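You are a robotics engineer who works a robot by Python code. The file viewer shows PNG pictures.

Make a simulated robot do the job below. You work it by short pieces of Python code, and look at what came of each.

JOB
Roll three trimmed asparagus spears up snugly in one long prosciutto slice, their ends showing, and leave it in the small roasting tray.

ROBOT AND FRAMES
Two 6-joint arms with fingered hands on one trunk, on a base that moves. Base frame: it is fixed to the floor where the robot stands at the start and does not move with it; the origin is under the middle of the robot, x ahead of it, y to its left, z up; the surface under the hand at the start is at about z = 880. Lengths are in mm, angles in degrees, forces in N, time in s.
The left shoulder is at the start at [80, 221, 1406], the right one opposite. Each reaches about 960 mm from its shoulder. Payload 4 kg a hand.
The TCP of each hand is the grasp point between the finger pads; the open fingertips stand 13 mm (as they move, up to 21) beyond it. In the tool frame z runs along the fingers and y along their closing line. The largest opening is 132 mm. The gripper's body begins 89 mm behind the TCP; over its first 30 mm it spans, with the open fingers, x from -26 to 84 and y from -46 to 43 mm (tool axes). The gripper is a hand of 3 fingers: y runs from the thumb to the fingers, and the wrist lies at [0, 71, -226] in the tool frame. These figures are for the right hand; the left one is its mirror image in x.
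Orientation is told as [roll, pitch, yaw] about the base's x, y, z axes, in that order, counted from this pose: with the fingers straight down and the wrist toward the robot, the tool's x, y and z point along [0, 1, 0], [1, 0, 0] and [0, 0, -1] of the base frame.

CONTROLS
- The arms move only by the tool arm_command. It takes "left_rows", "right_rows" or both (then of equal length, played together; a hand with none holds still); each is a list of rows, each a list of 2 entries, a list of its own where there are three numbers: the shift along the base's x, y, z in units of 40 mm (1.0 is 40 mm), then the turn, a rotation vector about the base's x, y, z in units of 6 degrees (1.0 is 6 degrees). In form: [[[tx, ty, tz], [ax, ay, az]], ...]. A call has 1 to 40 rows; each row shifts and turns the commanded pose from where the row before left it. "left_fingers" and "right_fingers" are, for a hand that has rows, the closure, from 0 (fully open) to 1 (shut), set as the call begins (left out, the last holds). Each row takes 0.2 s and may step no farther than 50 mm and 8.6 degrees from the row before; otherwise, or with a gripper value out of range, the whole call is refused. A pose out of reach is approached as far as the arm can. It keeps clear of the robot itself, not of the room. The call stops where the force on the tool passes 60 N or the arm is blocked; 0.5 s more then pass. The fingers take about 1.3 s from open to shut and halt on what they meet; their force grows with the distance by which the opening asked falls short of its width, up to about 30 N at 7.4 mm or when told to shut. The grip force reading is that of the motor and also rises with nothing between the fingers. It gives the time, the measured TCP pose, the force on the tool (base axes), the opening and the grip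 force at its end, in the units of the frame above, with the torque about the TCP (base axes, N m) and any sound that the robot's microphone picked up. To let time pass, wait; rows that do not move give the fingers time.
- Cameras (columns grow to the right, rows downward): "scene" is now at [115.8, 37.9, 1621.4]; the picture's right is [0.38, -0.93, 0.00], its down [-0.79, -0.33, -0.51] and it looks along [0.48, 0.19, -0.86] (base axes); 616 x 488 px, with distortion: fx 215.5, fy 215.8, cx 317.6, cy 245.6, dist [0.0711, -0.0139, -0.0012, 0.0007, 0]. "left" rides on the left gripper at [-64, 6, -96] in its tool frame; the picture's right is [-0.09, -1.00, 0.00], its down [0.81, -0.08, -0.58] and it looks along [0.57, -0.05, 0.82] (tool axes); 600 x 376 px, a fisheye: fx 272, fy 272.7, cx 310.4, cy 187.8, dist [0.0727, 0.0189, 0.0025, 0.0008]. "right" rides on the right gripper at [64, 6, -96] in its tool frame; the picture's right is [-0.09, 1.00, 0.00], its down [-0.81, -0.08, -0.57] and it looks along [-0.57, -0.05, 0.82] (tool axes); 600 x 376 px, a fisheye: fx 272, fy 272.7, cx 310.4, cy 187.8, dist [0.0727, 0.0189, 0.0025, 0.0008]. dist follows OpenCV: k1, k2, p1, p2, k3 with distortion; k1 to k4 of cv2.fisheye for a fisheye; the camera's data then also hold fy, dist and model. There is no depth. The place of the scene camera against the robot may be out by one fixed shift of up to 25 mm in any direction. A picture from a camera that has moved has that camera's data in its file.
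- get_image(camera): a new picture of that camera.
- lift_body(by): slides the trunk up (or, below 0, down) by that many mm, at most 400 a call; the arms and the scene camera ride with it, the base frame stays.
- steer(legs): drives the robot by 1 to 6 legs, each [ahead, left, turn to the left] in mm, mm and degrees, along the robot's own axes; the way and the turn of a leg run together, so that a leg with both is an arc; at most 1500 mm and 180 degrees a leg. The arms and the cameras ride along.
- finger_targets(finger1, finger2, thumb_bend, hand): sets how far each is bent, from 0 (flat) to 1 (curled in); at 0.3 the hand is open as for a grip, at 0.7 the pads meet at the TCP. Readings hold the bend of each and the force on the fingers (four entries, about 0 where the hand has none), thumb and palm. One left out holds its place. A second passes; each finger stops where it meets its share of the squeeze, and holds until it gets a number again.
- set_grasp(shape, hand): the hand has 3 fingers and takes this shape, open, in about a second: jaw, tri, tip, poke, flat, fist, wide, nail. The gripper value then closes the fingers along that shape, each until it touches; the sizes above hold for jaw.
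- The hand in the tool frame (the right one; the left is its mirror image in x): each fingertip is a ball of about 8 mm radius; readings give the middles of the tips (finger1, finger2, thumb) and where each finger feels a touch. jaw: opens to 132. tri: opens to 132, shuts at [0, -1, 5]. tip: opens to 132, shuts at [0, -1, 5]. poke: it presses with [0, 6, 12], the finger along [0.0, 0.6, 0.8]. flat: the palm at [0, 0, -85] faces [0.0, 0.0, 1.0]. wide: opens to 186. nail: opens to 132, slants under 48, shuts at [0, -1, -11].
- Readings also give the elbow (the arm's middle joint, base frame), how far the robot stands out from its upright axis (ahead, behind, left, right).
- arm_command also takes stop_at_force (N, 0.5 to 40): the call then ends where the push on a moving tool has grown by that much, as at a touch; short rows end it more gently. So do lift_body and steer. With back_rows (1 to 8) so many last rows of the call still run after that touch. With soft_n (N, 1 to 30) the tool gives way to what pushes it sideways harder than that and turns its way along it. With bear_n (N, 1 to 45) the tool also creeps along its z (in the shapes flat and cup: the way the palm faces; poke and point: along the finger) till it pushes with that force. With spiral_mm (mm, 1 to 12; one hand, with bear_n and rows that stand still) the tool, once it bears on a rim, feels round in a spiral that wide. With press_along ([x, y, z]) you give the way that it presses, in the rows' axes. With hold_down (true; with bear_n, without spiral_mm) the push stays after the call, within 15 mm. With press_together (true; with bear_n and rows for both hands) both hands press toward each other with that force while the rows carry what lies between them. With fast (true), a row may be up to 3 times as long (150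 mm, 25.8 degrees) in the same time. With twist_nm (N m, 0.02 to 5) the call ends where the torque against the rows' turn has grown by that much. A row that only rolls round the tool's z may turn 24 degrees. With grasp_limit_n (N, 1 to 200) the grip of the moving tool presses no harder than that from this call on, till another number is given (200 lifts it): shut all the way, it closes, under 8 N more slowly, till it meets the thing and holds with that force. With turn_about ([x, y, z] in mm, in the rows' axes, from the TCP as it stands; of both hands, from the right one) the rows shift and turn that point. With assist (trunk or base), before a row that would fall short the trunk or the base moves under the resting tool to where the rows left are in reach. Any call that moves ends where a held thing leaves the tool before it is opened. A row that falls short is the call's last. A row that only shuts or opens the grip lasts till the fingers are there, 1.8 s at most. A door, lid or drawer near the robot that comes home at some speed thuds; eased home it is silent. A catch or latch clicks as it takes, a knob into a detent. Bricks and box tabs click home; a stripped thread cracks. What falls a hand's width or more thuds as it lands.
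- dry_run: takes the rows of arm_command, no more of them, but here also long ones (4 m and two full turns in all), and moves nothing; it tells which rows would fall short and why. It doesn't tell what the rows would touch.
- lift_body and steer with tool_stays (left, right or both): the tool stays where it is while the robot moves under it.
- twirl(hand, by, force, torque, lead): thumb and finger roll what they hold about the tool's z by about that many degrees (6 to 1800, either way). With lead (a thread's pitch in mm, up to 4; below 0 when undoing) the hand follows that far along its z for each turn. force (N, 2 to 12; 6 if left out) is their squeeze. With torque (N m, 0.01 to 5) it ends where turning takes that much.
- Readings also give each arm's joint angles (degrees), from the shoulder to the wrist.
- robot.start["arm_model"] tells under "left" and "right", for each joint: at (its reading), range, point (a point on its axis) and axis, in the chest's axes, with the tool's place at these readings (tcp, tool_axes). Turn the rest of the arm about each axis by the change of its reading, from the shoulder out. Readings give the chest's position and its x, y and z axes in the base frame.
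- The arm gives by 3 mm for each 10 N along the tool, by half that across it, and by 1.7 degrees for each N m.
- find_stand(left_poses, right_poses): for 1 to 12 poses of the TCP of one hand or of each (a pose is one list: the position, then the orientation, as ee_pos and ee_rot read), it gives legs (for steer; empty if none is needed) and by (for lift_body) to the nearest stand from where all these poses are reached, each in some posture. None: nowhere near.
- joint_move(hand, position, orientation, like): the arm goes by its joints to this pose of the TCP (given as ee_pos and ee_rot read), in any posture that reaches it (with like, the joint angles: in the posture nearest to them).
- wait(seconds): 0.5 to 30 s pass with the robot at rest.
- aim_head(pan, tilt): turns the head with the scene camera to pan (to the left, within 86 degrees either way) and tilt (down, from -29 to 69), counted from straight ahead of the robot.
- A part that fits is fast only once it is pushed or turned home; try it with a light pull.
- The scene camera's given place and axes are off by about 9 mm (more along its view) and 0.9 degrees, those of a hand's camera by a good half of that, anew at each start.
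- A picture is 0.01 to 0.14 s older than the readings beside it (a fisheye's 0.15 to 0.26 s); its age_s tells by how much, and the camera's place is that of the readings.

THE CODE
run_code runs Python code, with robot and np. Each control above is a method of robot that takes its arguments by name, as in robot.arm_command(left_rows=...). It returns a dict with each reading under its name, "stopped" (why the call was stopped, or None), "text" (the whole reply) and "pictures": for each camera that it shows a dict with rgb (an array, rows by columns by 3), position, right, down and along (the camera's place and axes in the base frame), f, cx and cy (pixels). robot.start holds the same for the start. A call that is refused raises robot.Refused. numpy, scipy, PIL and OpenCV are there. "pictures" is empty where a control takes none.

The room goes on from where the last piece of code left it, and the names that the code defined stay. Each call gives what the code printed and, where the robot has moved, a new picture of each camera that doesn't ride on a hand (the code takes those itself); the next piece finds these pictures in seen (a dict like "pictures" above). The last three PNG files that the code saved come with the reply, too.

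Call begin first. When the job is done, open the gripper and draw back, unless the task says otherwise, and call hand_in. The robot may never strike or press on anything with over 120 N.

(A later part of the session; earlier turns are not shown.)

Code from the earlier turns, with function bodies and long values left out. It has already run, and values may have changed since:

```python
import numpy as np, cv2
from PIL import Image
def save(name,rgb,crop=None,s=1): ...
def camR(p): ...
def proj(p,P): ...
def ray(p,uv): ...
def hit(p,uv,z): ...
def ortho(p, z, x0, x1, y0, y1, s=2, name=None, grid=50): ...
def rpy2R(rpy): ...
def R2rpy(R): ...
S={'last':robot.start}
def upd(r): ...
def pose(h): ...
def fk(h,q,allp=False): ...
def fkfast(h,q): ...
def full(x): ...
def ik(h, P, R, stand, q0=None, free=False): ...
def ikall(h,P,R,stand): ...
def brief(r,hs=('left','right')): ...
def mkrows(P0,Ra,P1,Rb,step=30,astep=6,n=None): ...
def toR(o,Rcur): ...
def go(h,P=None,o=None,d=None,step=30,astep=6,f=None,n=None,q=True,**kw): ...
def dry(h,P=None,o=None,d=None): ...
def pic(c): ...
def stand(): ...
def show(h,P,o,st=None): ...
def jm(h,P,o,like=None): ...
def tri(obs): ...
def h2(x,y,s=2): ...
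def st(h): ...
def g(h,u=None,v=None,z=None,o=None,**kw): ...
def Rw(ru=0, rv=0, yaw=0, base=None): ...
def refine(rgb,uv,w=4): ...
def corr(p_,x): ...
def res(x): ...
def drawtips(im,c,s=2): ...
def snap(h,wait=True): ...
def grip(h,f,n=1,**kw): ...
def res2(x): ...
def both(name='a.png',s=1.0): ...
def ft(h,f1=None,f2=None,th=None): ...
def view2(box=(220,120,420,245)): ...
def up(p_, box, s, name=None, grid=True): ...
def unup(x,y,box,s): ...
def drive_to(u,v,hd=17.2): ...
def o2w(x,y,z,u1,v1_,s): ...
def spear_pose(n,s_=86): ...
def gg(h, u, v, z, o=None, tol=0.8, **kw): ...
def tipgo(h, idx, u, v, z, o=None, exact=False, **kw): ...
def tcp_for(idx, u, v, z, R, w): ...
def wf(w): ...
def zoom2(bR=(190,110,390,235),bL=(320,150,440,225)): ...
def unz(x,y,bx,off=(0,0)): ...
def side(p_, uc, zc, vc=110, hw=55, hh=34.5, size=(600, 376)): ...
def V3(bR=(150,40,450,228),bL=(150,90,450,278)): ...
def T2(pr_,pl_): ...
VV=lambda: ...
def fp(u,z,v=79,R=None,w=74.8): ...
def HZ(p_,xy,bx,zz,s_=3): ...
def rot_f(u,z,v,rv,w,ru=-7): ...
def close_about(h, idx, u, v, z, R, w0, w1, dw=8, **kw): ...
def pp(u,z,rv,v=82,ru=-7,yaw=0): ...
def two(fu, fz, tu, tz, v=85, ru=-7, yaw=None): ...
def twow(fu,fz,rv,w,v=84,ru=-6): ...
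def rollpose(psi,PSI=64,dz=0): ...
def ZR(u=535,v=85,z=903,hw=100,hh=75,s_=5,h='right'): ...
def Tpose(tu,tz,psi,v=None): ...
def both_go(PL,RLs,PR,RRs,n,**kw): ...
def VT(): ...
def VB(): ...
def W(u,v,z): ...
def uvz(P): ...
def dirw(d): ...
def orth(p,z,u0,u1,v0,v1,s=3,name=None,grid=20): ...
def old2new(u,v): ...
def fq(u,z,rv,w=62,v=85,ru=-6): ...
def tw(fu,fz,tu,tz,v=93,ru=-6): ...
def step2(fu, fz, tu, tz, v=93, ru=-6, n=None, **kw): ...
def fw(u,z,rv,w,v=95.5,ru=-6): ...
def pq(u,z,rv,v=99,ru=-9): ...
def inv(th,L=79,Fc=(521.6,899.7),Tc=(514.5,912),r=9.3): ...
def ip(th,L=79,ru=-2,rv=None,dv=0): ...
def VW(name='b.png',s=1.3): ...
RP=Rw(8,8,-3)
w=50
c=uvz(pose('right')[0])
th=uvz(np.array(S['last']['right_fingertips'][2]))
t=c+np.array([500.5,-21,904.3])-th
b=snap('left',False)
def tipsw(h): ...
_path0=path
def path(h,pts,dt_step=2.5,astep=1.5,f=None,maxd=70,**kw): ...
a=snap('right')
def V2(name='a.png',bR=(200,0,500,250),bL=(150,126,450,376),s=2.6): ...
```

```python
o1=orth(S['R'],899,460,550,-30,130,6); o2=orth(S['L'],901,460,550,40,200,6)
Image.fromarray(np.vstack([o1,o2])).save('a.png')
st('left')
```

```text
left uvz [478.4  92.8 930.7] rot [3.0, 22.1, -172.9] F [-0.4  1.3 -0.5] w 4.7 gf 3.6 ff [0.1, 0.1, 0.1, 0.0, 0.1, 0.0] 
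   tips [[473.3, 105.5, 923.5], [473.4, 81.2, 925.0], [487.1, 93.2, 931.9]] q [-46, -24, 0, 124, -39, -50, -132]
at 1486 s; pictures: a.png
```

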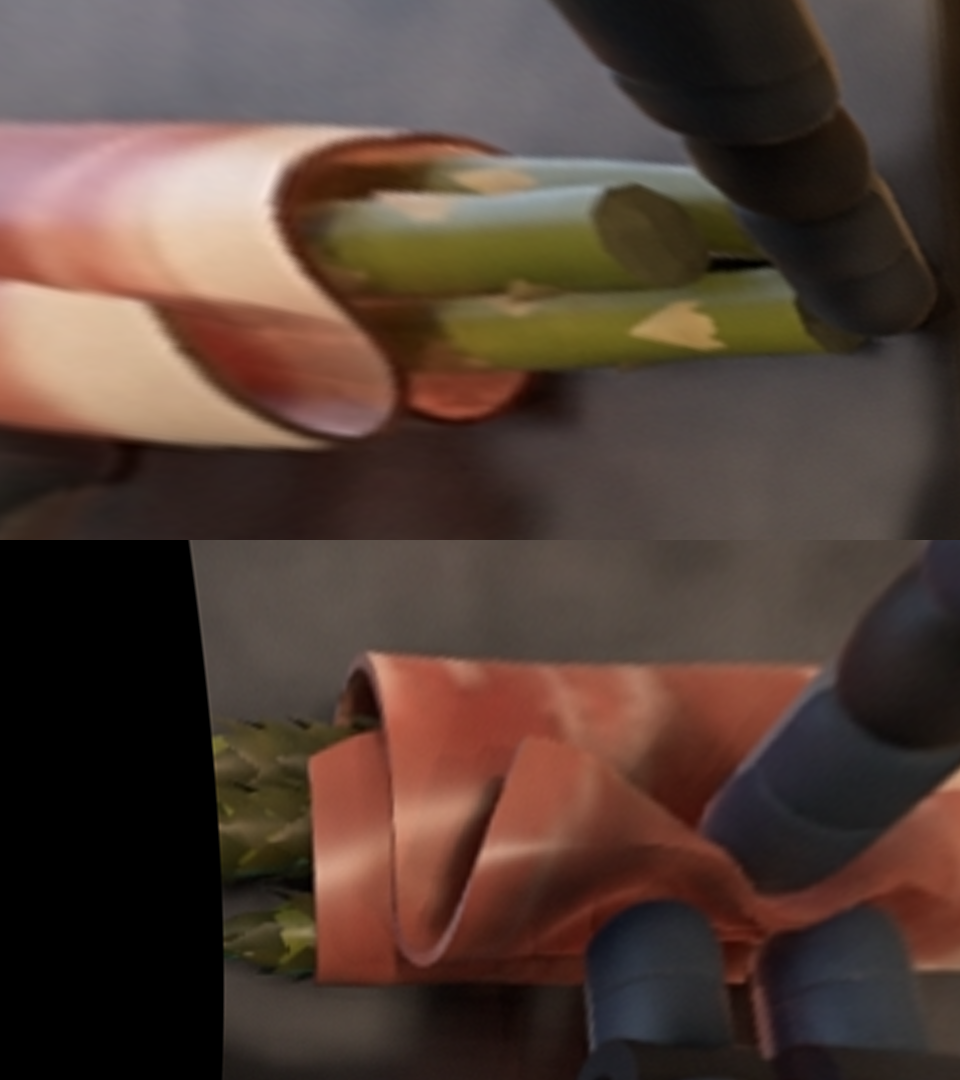

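```python
path('right',[(466.5,-27,914.5,RP),(467,-29,945,RP)],dt_step=3,f=wf(w))
RG=Rw(4,0,1)
dry('right',W(507,17,909),RG)
path('right',[(507,13,943,RG)],dt_step=4,astep=2,f=wf(w))
path('right',[(507,15,925,RG),(507,16,910,RG)],dt_step=2.5,f=wf(w),stop_at_force=3)
V2();
```

```text
right uvz [466.6 -29.3 943.4] rot [-8.1, -8.0, -172.8] F [ 0.5 -0.4  1. ] w 49.3 gf 0.1 ff [0.1, 0.1, 0.0, 0.0, 0.1, 0.0] 
   tips [[432.5, -38.5, 941.6], [434.3, -15.6, 944.2], [499.8, -30.9, 934.8]] q [-22, -17, 0, 130, -11, -82, -146] 
every row is in reach
right fingertips at the last pose, as now bent (base frame): [[439.0, 156.0, 904.0], [434.0, 180.0, 906.0], [502.0, 181.0, 906.0]]
right uvz [507.1  14.  945.2] rot [-3.9, 0.0, -168.1] F [ 0.3 -0.4  0.6] w 49.3 gf 0.1 ff [0.0, 0.1, 0.0, 0.0, 0.1, 0.1] 
   tips [[474.5, 1.5, 939.6], [474.1, 24.6, 940.6], [541.2, 14.8, 941.3]] q [-31, -11, 0, 124, -20, -78, -145] 
right uvz [507.8  15.8 910.1] rot [-3.8, 0.0, -168.6] F [-0.3  0.1 -0.2] w 49.3 gf 0.2 ff [0.1, 0.0, 0.0, 0.0, 0.1, 0.0] 
   tips [[475.1, 3.6, 904.5], [474.8, 26.7, 905.4], [541.9, 16.3, 906.2]] q [-31, -12, 0, 120, -21, -73, -142]
at 1500 s; pictures: scene, a.png
```

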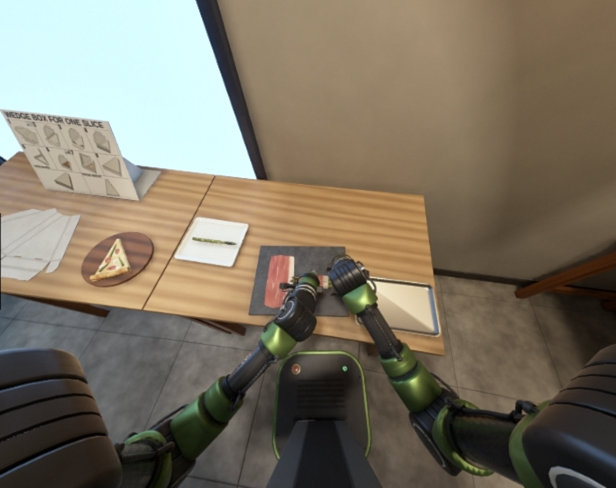

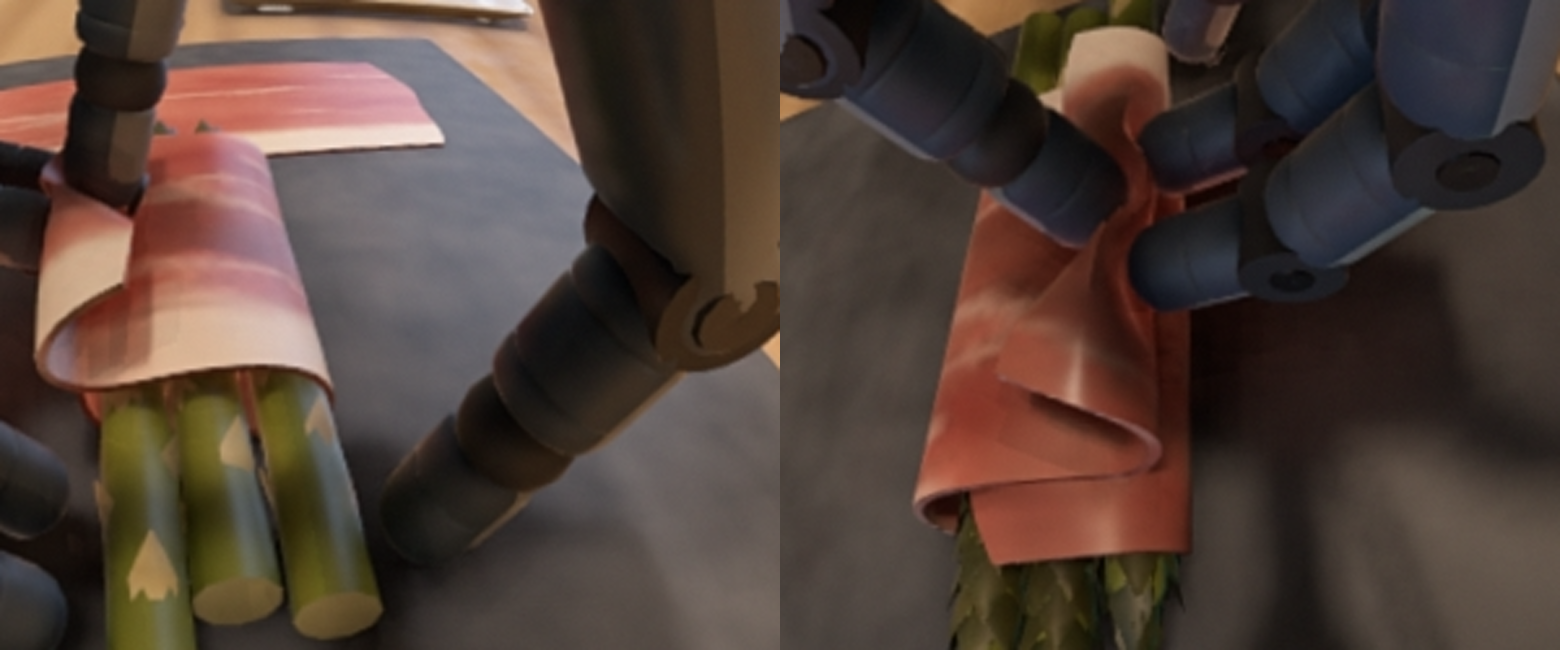

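```python
o1=orth(S['R'],900,460,550,-30,130,6)
RG=Rw(4,0,3)
g('right',509,15.5,909,RG,n=3,f=wf(w))
grip('right',wf(43),n=4,grasp_limit_n=2.5); st('right')
grip('right',0.9,n=8,grasp_limit_n=2.5); st('right')
V2();
o2=orth(S['R'],900,460,550,-30,130,6)
Image.fromarray(np.vstack([o1,o2])).save('b.png')
```

```text
right uvz [507.4  16.  909.8] rot [-4.3, -0.2, -166.8] F [ 0.1 -0.2 -0.4] w 49.3 gf 0.0 ff [0.0, 0.1, 0.0, 0.1, 0.0, 0.0] 
   tips [[475.1, 2.8, 904.2], [474.1, 25.9, 905.4], [541.4, 17.6, 905.8]] q [-30, -12, 0, 120, -19, -72, -144] 
right uvz [507.4  16.  909.7] rot [-4.3, -0.2, -166.8] F [ 0.4 -0.3  0.1] w 42.9 gf 0.0 ff [0.0, 0.0, 0.0, 0.1, 0.0, 0.1] 
   tips [[477.9, 3.8, 904.3], [477.3, 27.1, 906.0], [536.7, 17.4, 905.7]] q [-30, -12, 0, 120, -19, -72, -144] 
right uvz [507.9  15.4 910.6] rot [-4.3, -0.1, -166.8] F [-0.4 -0.6  3. ] w 34.9 gf 2.7 ff [2.7, 2.3, 0.0, 0.0, 4.9, 0.0] 
   tips [[481.8, 2.3, 903.8], [481.1, 26.3, 904.9], [535.0, 16.7, 906.2]] q [-30, -12, 0, 120, -19, -72, -144]
at 1510 s; pictures: scene, a.png, b.png
```

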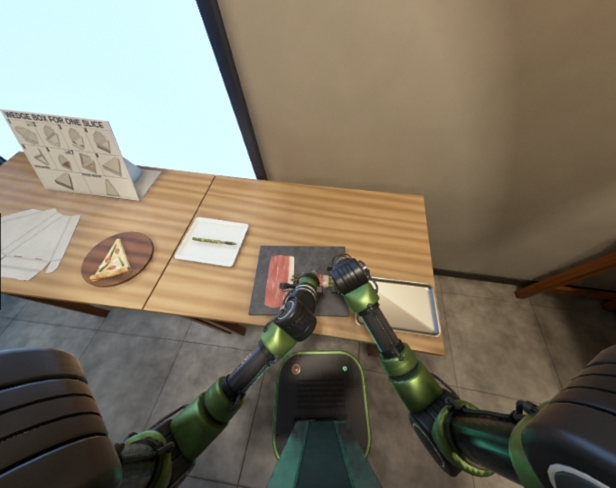

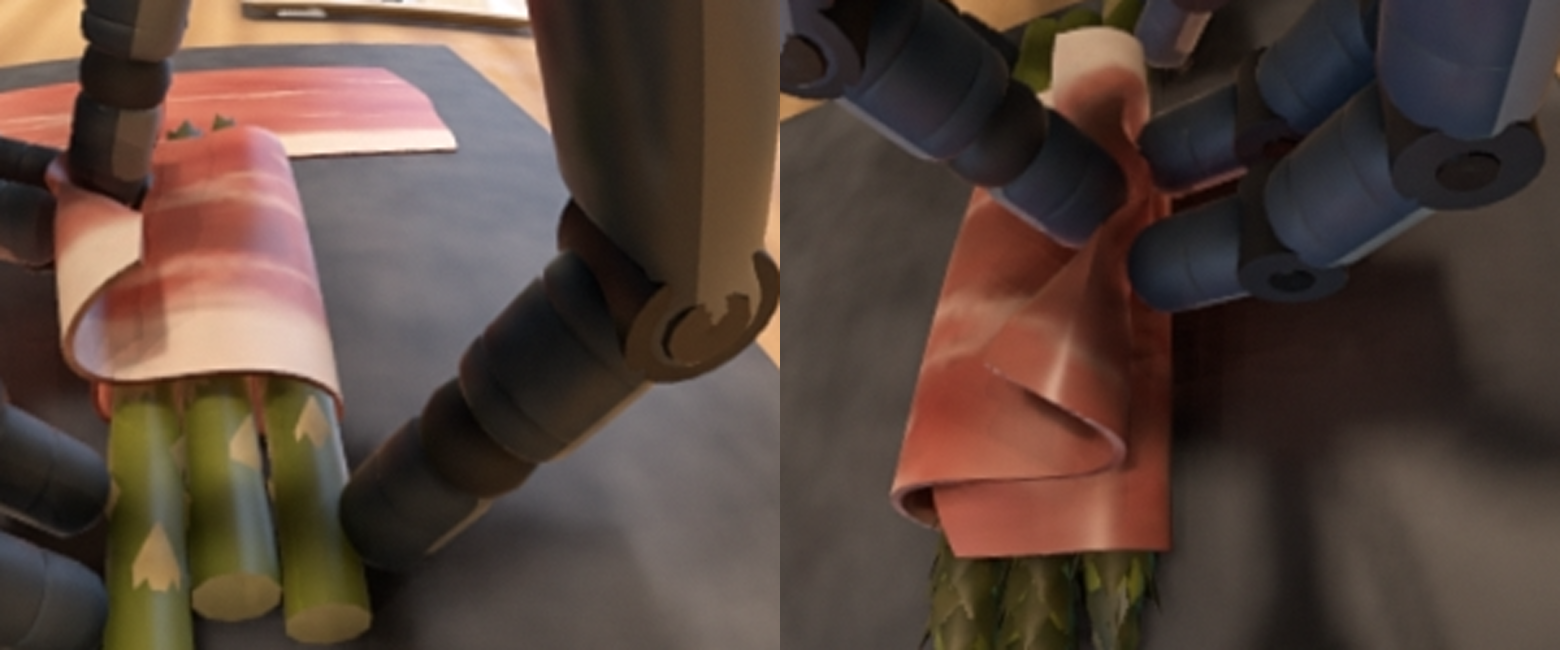

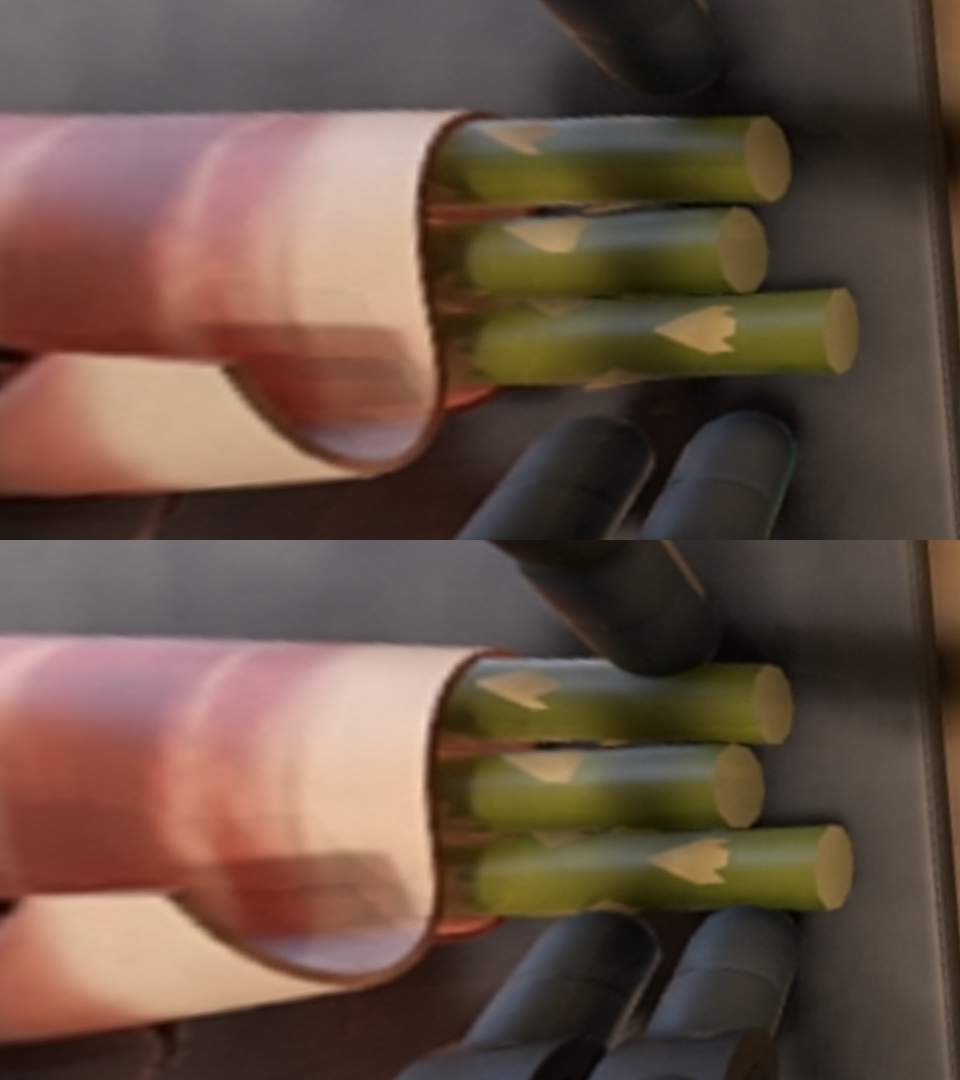

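```python
grip('right',0.9,n=3,grasp_limit_n=3.5)
path('left',[pp(476,920,-23,92.5,-3,-2),pp(471,913,-23,92,-3,-1)],dt_step=1.5,f=1.0)
V2(bR=(150,0,450,250)); st('right')
o1=orth(S['R'],900,450,540,-30,130,6); o2=orth(S['L'],901,455,545,40,200,6)
Image.fromarray(np.vstack([o1,o2])).save('b.png')
```

```text
left uvz [467.2  92.2 915.2] rot [2.9, 22.9, -170.6] F [ 0.3 -0.2  0.5] w 4.7 gf 4.0 ff [0.0, 0.1, 0.0, 0.0, 0.0, 0.0] 
   tips [[461.7, 104.7, 908.0], [462.7, 80.3, 909.4], [475.9, 92.9, 916.5]] q [-49, -24, 0, 122, -46, -51, -124] 
right uvz [507.9  15.4 910.6] rot [-4.3, -0.1, -166.8] F [-0.5 -0.6  2.2] w 34.6 gf 3.1 ff [3.1, 2.4, 0.0, 0.0, 5.3, 0.1] 
   tips [[481.8, 2.3, 903.8], [481.1, 26.3, 904.9], [535.0, 16.7, 906.2]] q [-30, -12, 0, 120, -19, -72, -144]
at 1518 s; pictures: scene, a.png, b.png
```

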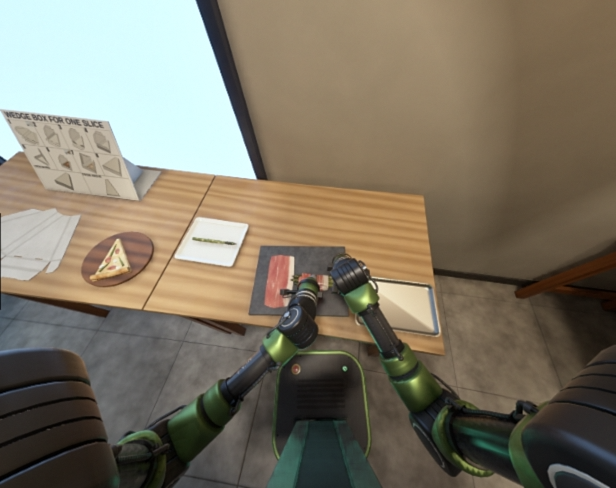

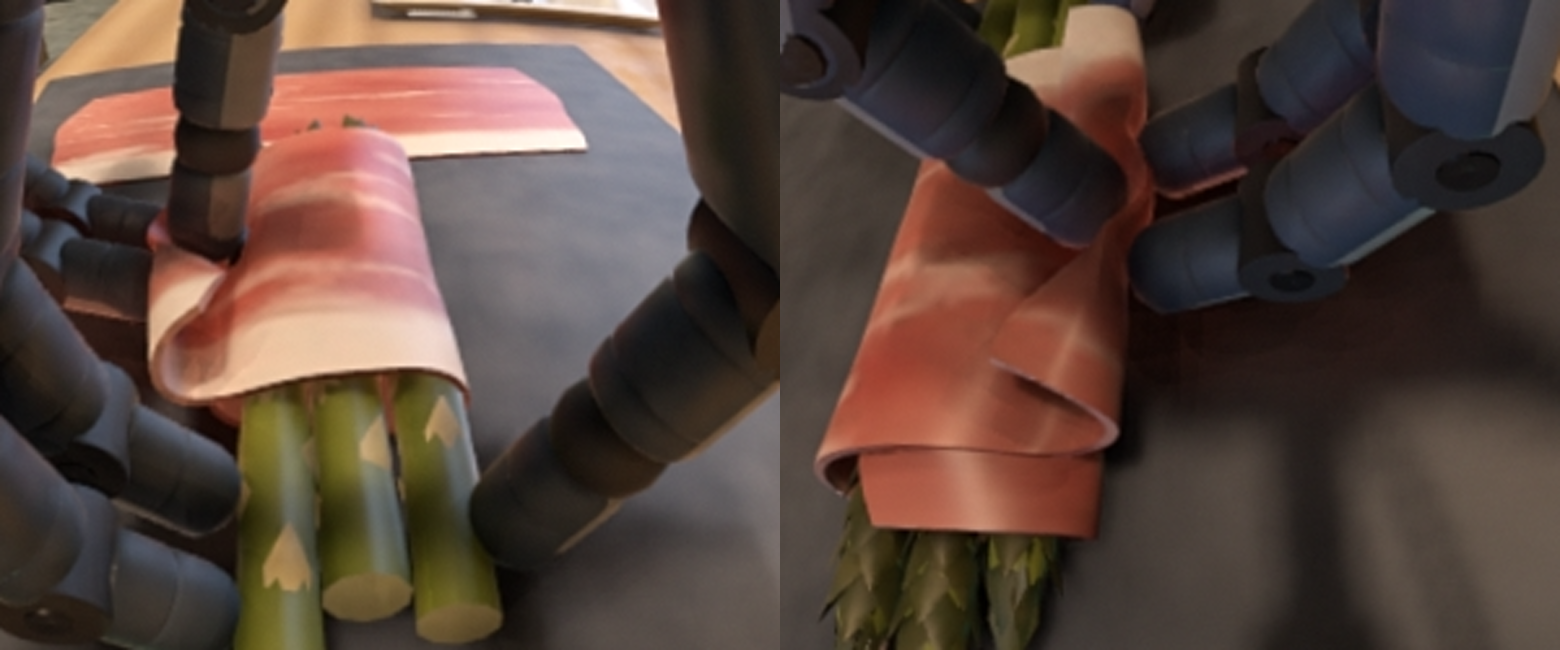

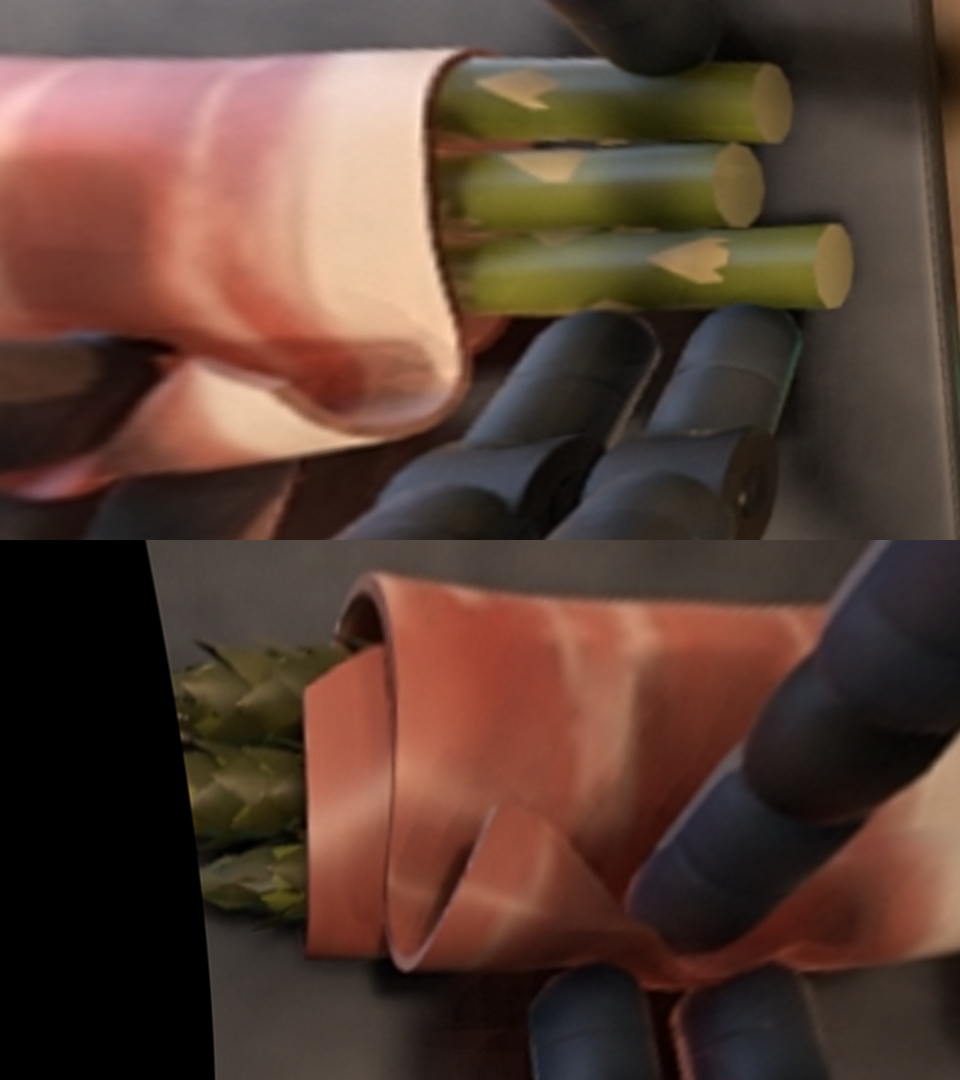

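```python
c=uvz(pose('left')[0]); RL=Rw(-3,-20,-1)
path('left',[(c[0]-4,c[1]-1,c[2]+0.5,RL)],dt_step=1.0,f=wf(14))
im1=V2(None,bR=(130,0,430,250))
c=uvz(pose('left')[0]); RL=Rw(-3,-14,-1)
path('left',[(c[0]-14,c[1],c[2]-1,RL)],dt_step=1.5,f=wf(24))
im2=V2(None,bR=(130,0,430,250))
Image.fromarray(np.vstack([im1,im2])).save('a.png')
```

```text
left uvz [465.1  93.  915.3] rot [3.3, 20.4, -170.2] F [-1.5  0.6  0.8] w 14.1 gf 0.1 ff [0.1, 0.0, 0.1, 0.0, 0.0, 0.0] 
   tips [[453.3, 104.9, 904.7], [452.3, 80.7, 905.5], [482.6, 92.2, 917.4]] q [-48, -24, 0, 123, -42, -53, -127] 
left uvz [449.6  90.5 913.6] rot [2.9, 13.8, -170.3] F [-0.7  0.  -0.2] w 22.8 gf 0.0 ff [0.1, 0.0, 0.0, 0.0, 0.0, 0.1] 
   tips [[431.5, 102.5, 902.3], [431.0, 77.7, 904.9], [470.9, 89.3, 914.8]] q [-47, -23, 0, 124, -34, -59, -133]
at 1527 s; pictures: scene, a.png
```

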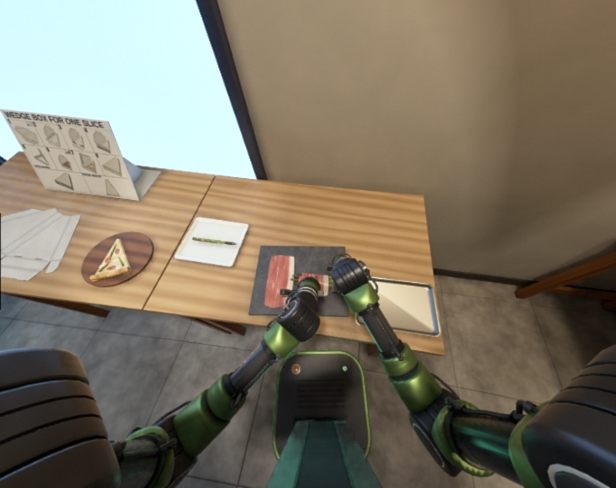

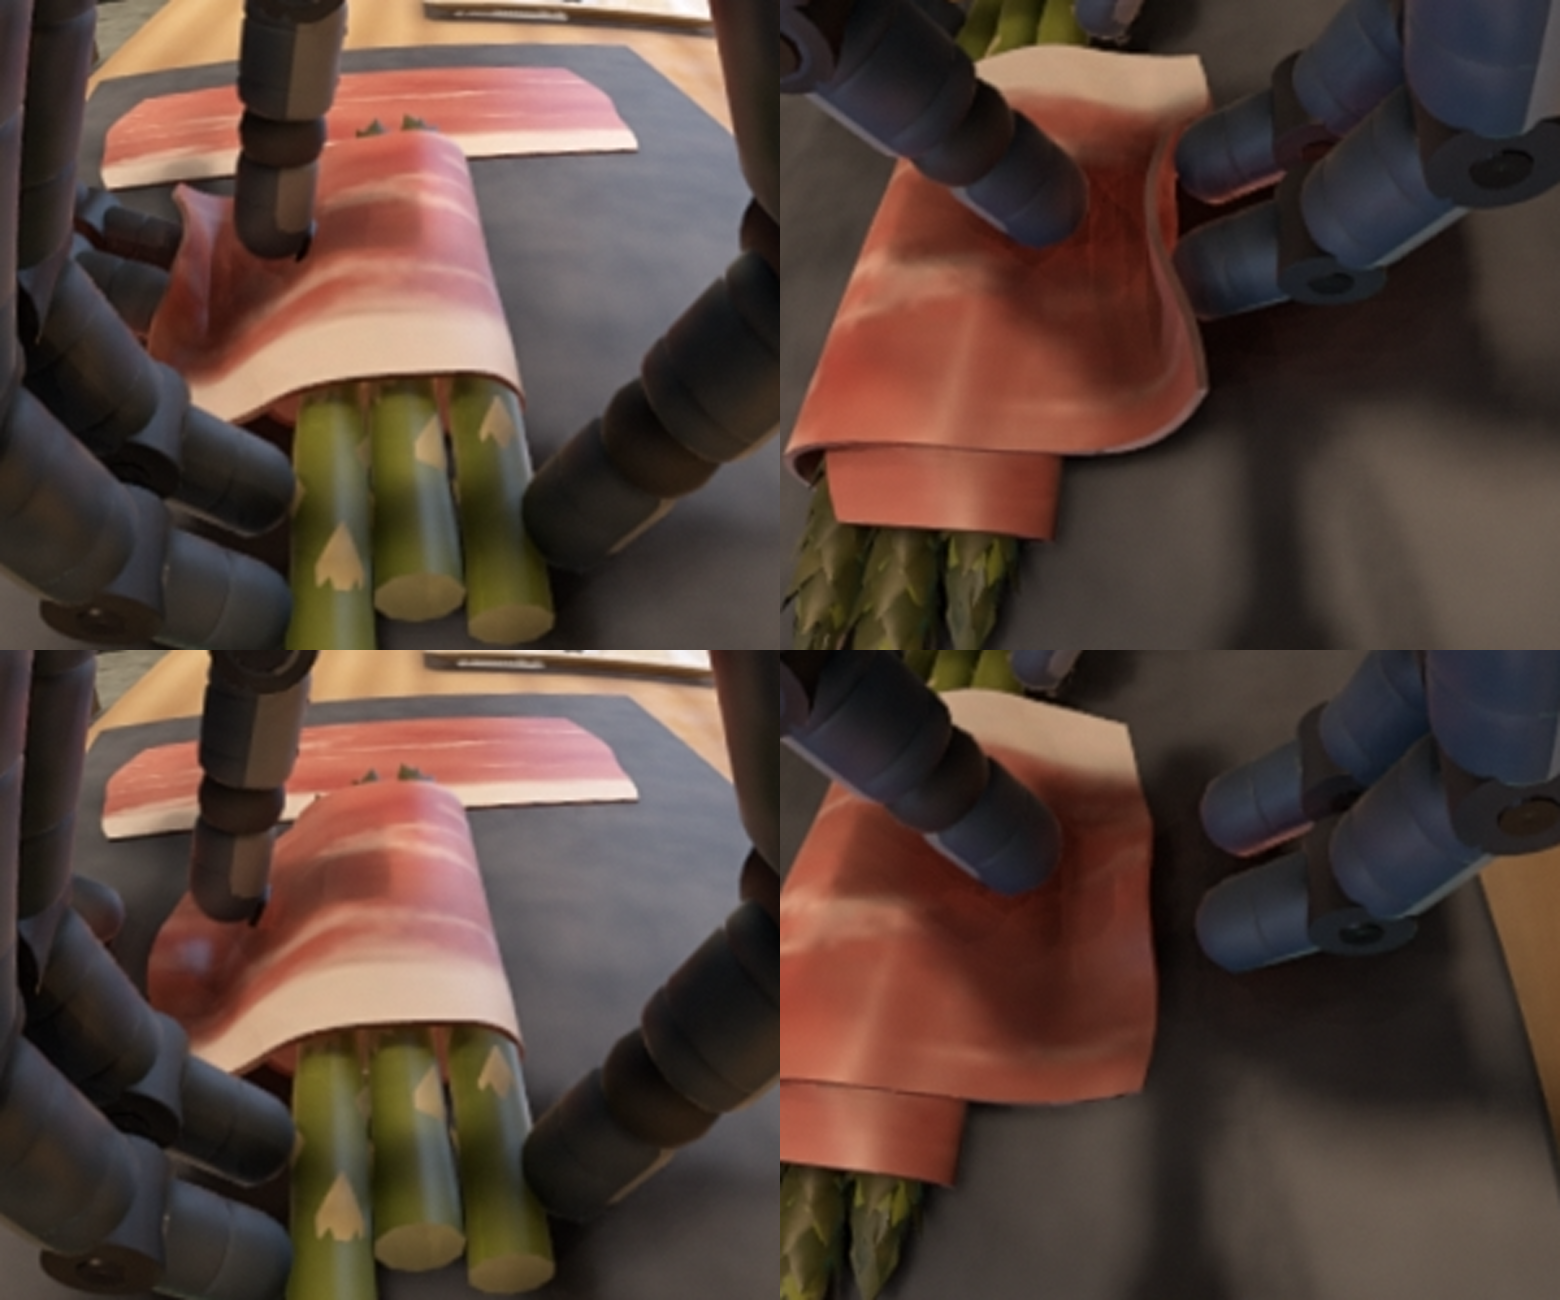

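```python
c=uvz(pose('left')[0])
path('left',[(c[0],c[1]+2,c[2]+25,RL)],dt_step=3,f=wf(24))
path('left',[(500,105,965,Rw(-6,0,0))],dt_step=5,astep=2,f=wf(100))
VW()
o2=orth(S['L'],901,430,550,-20,200,5)
Image.fromarray(o2).save('a.png'); print(uvz(S['L']['position']))
```

```text
left uvz [450.4  93.3 939.5] rot [3.0, 13.8, -170.4] F [-0.3  0.3  0. ] w 22.8 gf 0.1 ff [0.1, 0.0, 0.0, 0.0, 0.0, 0.0] 
   tips [[432.4, 105.3, 928.2], [431.8, 80.5, 930.8], [471.8, 92.1, 940.7]] q [-47, -22, 0, 128, -33, -63, -136] 
left uvz [500.2 106.5 964.6] rot [5.7, 0.1, -169.7] F [-0.7  0.3  0.2] w 99.3 gf 0.0 ff [0.0, 0.1, 0.0, 0.0, 0.0, 0.1] 
   tips [[443.9, 117.2, 958.3], [442.7, 94.2, 961.1], [560.3, 105.3, 961.0]] q [-32, -8, 0, 125, -12, -78, -155] 
[ 493.75905616  180.80343781 1057.76463231]
at 1536 s; pictures: scene, b.png, a.png
```

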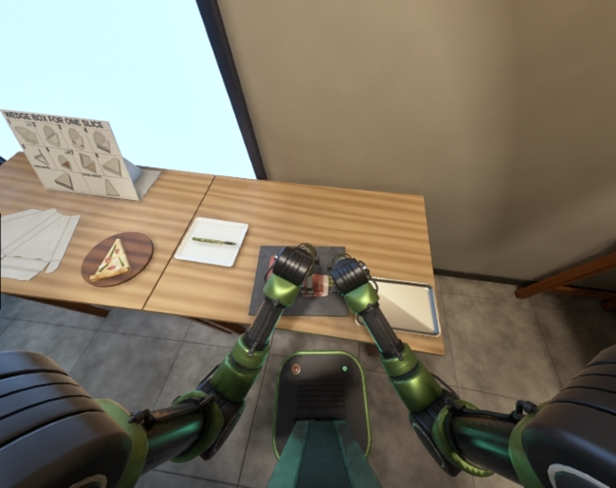

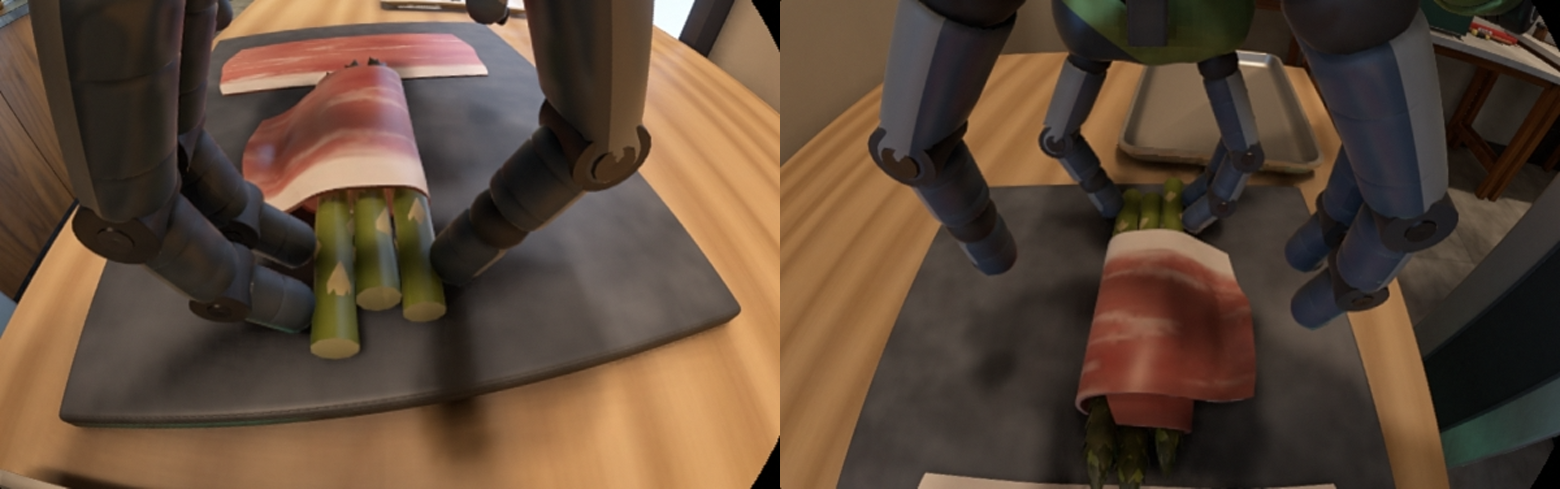

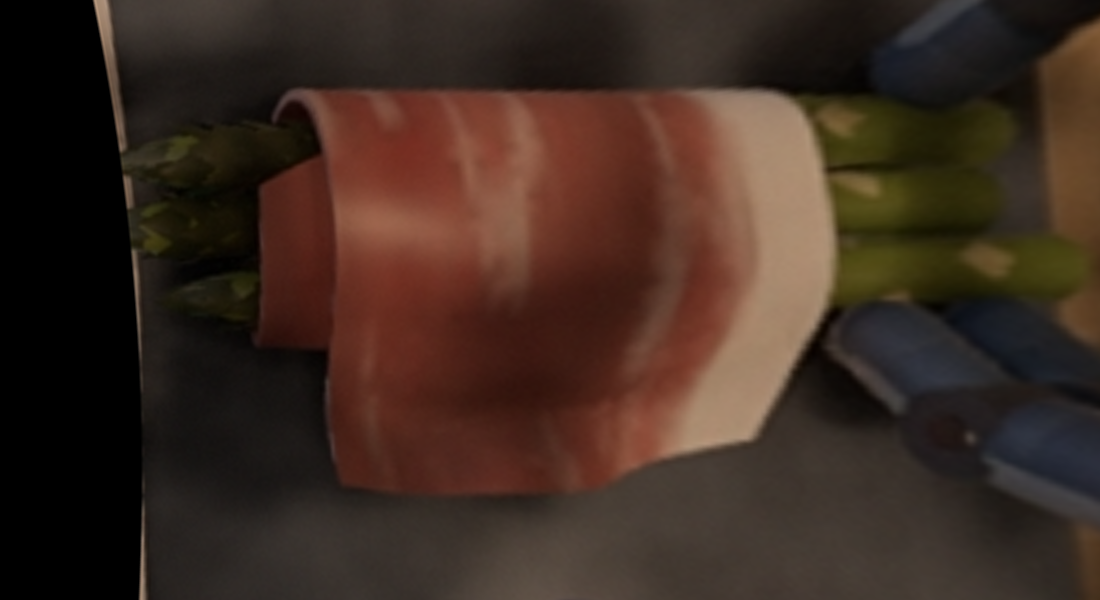

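```python
RC=Rw(-2,0,1); w=57
p,w_,rv_=two(470.5,921,544,920,v=88,ru=-2,yaw=1); print(np.round(p[:3],1),w_,rv_)
dry('left',W(p[0],p[1],p[2]-17),p[3])
path('left',[(p[0],p[1]+1,p[2]+15,p[3])],dt_step=4,astep=2,f=wf(w_))
path('left',[p],dt_step=2.5,f=wf(w_))
V2(bR=(130,0,430,250),bL=(130,126,470,376));
```

```text
[507.1  88.2 925. ] 57.106802406307956 1.5589726422369594
every row is in reach
left fingertips at the last pose, as now bent (base frame): [[398.0, 243.0, 904.0], [402.0, 219.0, 905.0], [515.0, 254.0, 902.0]]
left uvz [507.   87.5 940.6] rot [2.5, -1.4, -169.0] F [-0.7  0.2  0.5] w 56.6 gf 0.1 ff [0.0, 0.1, 0.0, 0.1, 0.1, 0.1] 
   tips [[469.3, 99.1, 935.8], [471.4, 74.8, 937.5], [544.2, 87.4, 935.5]] q [-36, -6, 0, 119, -17, -78, -151] 
left uvz [507.   88.4 924.8] rot [1.9, -1.5, -168.3] F [-0.   0.3 -0.9] w 56.6 gf 0.1 ff [0.0, 0.0, 0.1, 0.0, 0.1, 0.1] 
   tips [[469.1, 99.6, 920.2], [471.5, 75.4, 921.6], [544.2, 88.8, 919.6]] q [-36, -6, 0, 116, -18, -76, -150]
at 1543 s; pictures: scene, a.png
```

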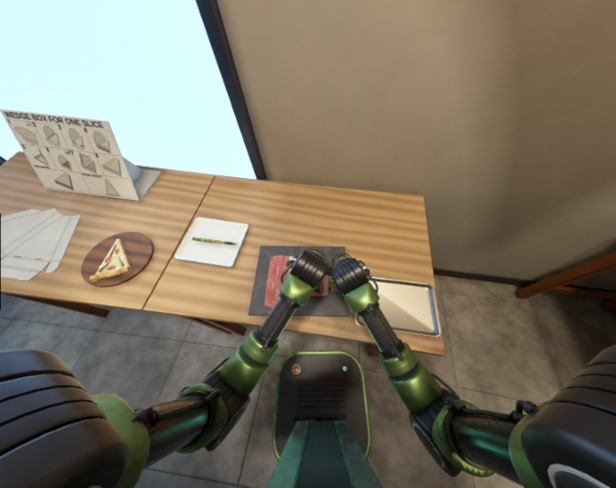

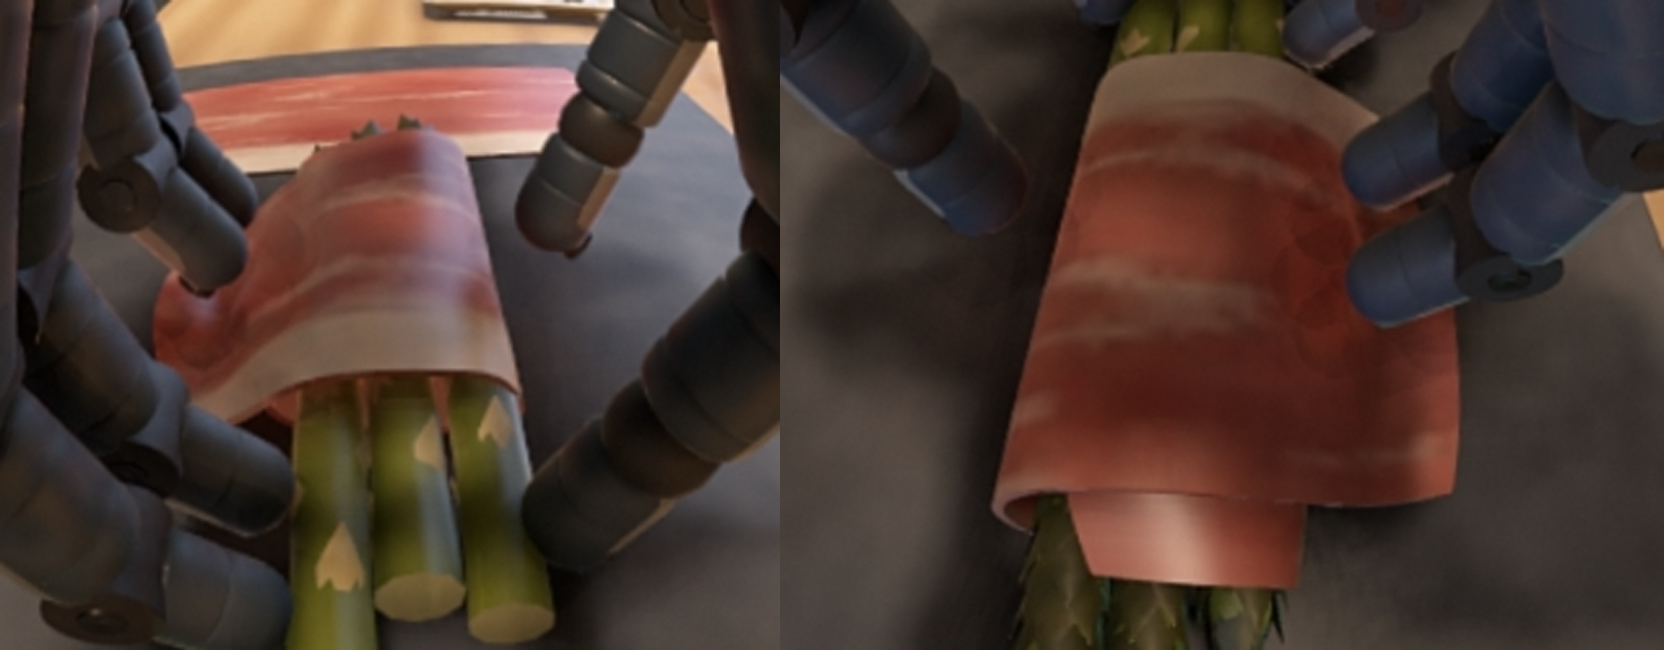

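```python
p,w_,rv_=two(470.5,903.8,544,902.6,v=88,ru=-2,yaw=0)
path('left',[(p[0],p[1],p[2]+7,p[3])],dt_step=1.5,f=wf(w_),stop_at_force=3)
im1=V2(None,bR=(130,0,430,250),bL=(130,126,470,376))
path('left',[p],dt_step=1.2,f=wf(w_),stop_at_force=2)
im2=V2(None,bR=(130,0,430,250),bL=(130,126,470,376))
Image.fromarray(np.vstack([im1,im2])).save('a.png')
```

```text
left uvz [507.6  88.2 913.9] rot [2.0, -2.1, -169.3] F [-0.4  0.4 -0.5] w 56.6 gf 0.0 ff [0.1, 0.0, 0.0, 0.2, 0.1, 0.0] 
   tips [[469.8, 100.0, 909.7], [471.8, 75.8, 911.1], [544.7, 87.9, 908.3]] q [-35, -6, 0, 115, -16, -75, -151] 
left uvz [506.4  88.  909.1] rot [1.9, -1.7, -169.4] F [ 0.4 -0.1 -0.9] w 56.6 gf 0.1 ff [0.0, 0.1, 0.0, 0.0, 0.0, 0.0] 
   tips [[468.7, 99.9, 904.6], [470.6, 75.6, 906.1], [543.6, 87.7, 903.8]] q [-36, -6, 0, 114, -17, -73, -150]
at 1551 s; pictures: scene, a.png
```

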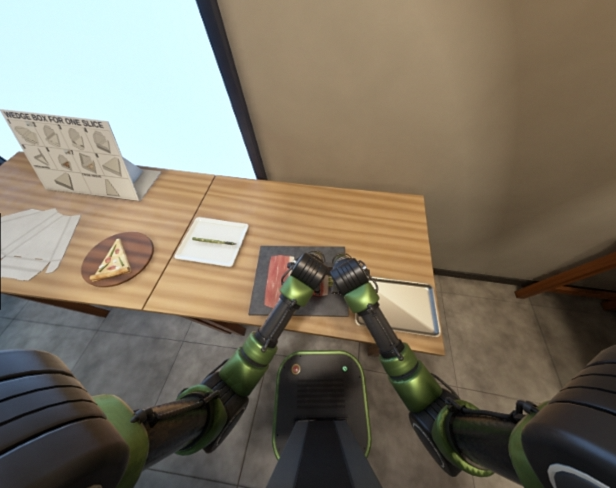

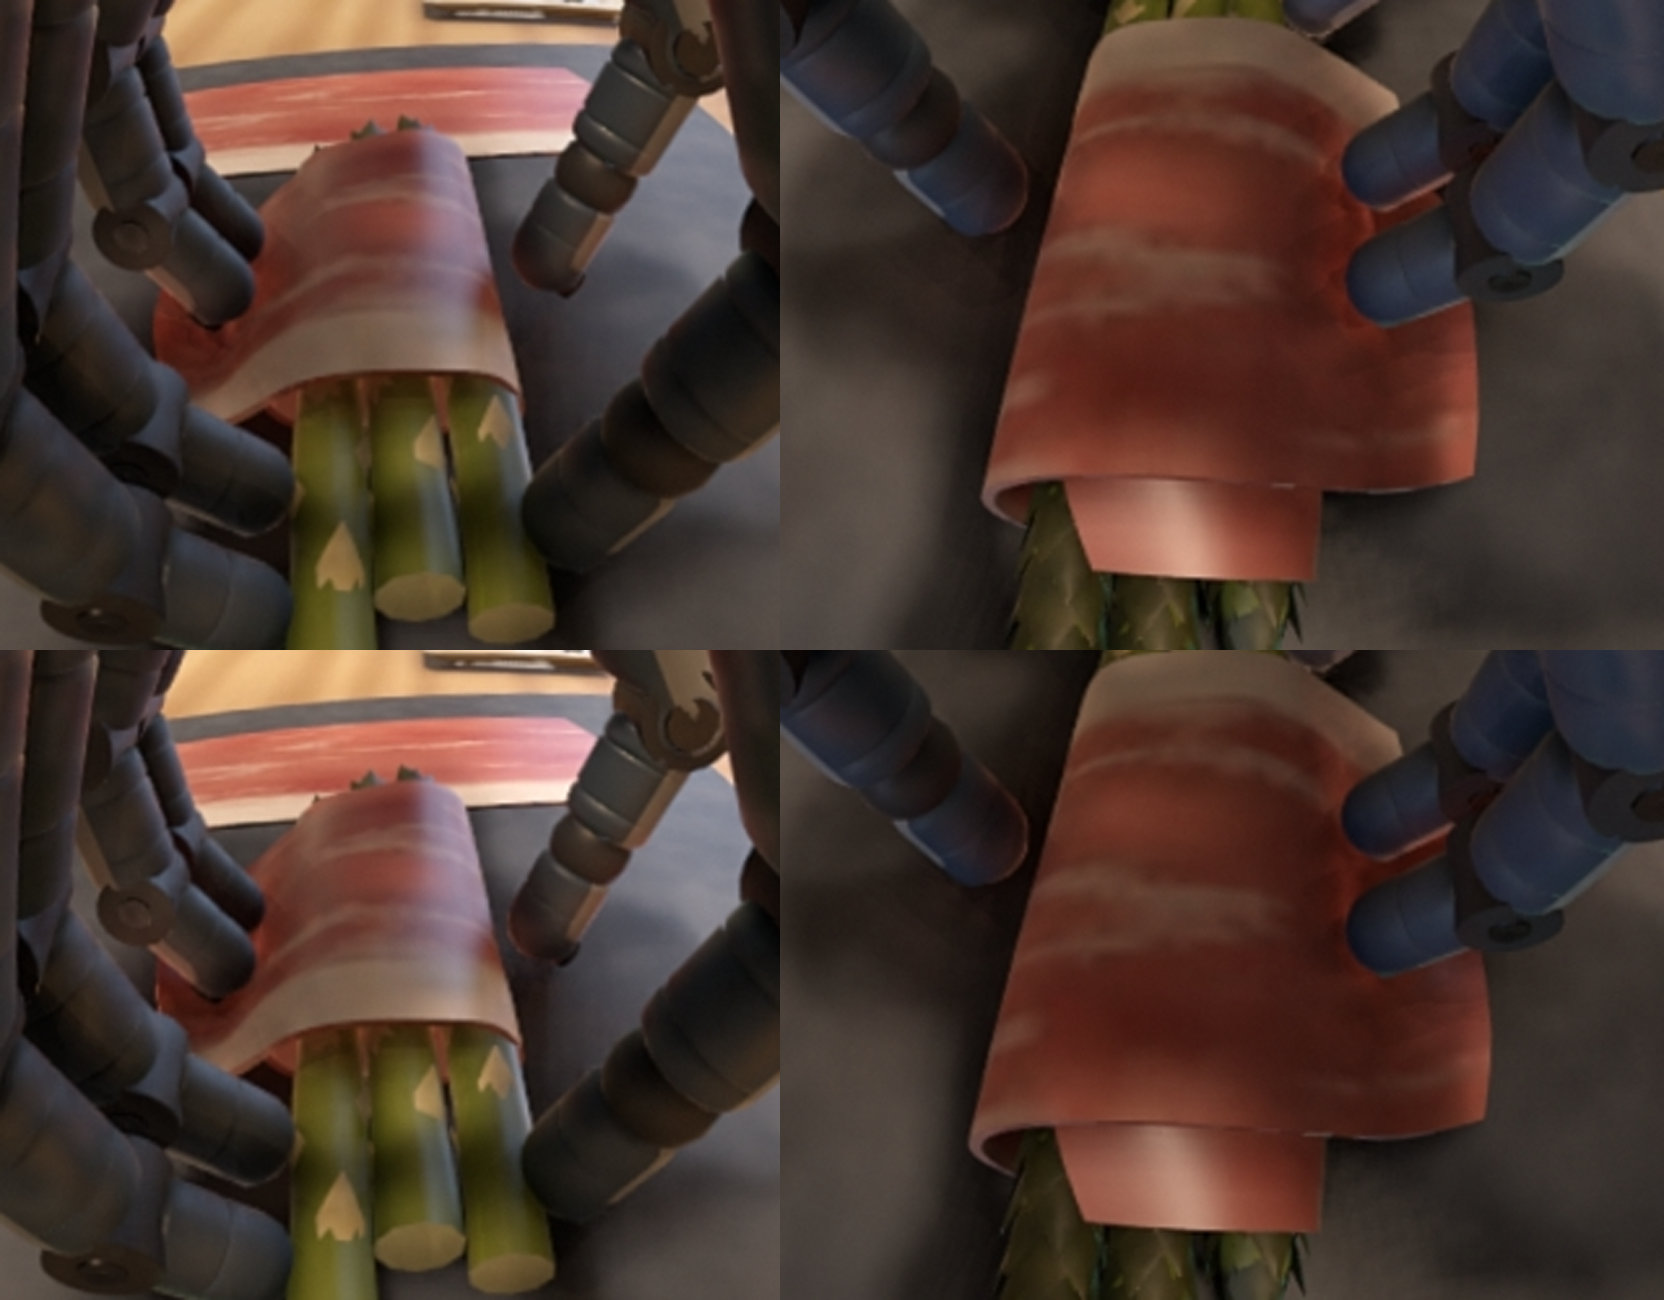

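```python
p,w_,rv_=two(471.5,903.8,544,902.6,v=88,ru=0,yaw=0)
path('left',[p],dt_step=1.0,f=wf(w_),stop_at_force=2)
grip('left',wf(50),n=4,grasp_limit_n=3); st('left')
im1=V2(None,bR=(130,0,430,250),bL=(130,126,470,376))
grip('left',0.85,n=8,grasp_limit_n=3); st('left')
im2=V2(None,bR=(130,0,430,250),bL=(130,126,470,376)); st('left'); st('right')
Image.fromarray(np.vstack([im1,im2])).save('a.png')
```

```text
left uvz [507.5  88.1 908.5] rot [0.3, -1.4, -169.3] F [ 0.5 -0.7  0.1] w 56.6 gf 0.2 ff [0.0, 0.1, 0.0, 0.0, 0.1, 0.1] 
   tips [[469.9, 100.1, 904.2], [471.8, 75.8, 904.9], [544.7, 87.9, 903.4]] q [-37, -6, 0, 114, -19, -74, -150] 
left uvz [507.5  88.3 908.7] rot [0.2, -1.4, -169.3] F [-1.3  0.   0.8] w 50.0 gf 0.0 ff [0.0, 0.1, 0.0, 0.0, 0.0, 0.0] 
   tips [[474.5, 100.3, 904.7], [474.5, 76.0, 904.6], [540.8, 88.1, 903.4]] q [-37, -6, 0, 114, -19, -74, -150] 
left uvz [507.   89.  909.7] rot [0.2, -1.3, -169.3] F [-2.2  1.5  2.7] w 41.9 gf 2.5 ff [0.0, 0.0, 0.0, 0.1, 0.3, 0.1] 
   tips [[476.7, 100.6, 905.5], [476.2, 77.2, 903.7], [537.7, 89.5, 904.8]] q [-37, -6, 0, 114, -19, -74, -150] 
left uvz [507.   89.  909.7] rot [0.2, -1.3, -169.3] F [-0.6  0.6  3.7] w 41.9 gf 3.0 ff [0.1, 0.0, 0.0, 0.1, 0.2, 0.0] 
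   tips [[476.7, 100.6, 905.5], [476.2, 77.2, 903.7], [537.7, 89.5, 904.8]] q [-37, -6, 0, 114, -19, -74, -150] 
right uvz [509.2  15.3 911.4] rot [-4.3, -0.1, -166.8] F [0.8 0.1 2.3] w 34.2 gf 3.7 ff [2.9, 1.7, 0.0, 0.0, 6.0, 0.0] 
   tips [[483.1, 2.2, 904.6], [483.4, 26.4, 906.3], [536.3, 16.6, 907.0]] q [-30, -12, 0, 120, -19, -72, -144]
at 1562 s; pictures: scene, a.png
```

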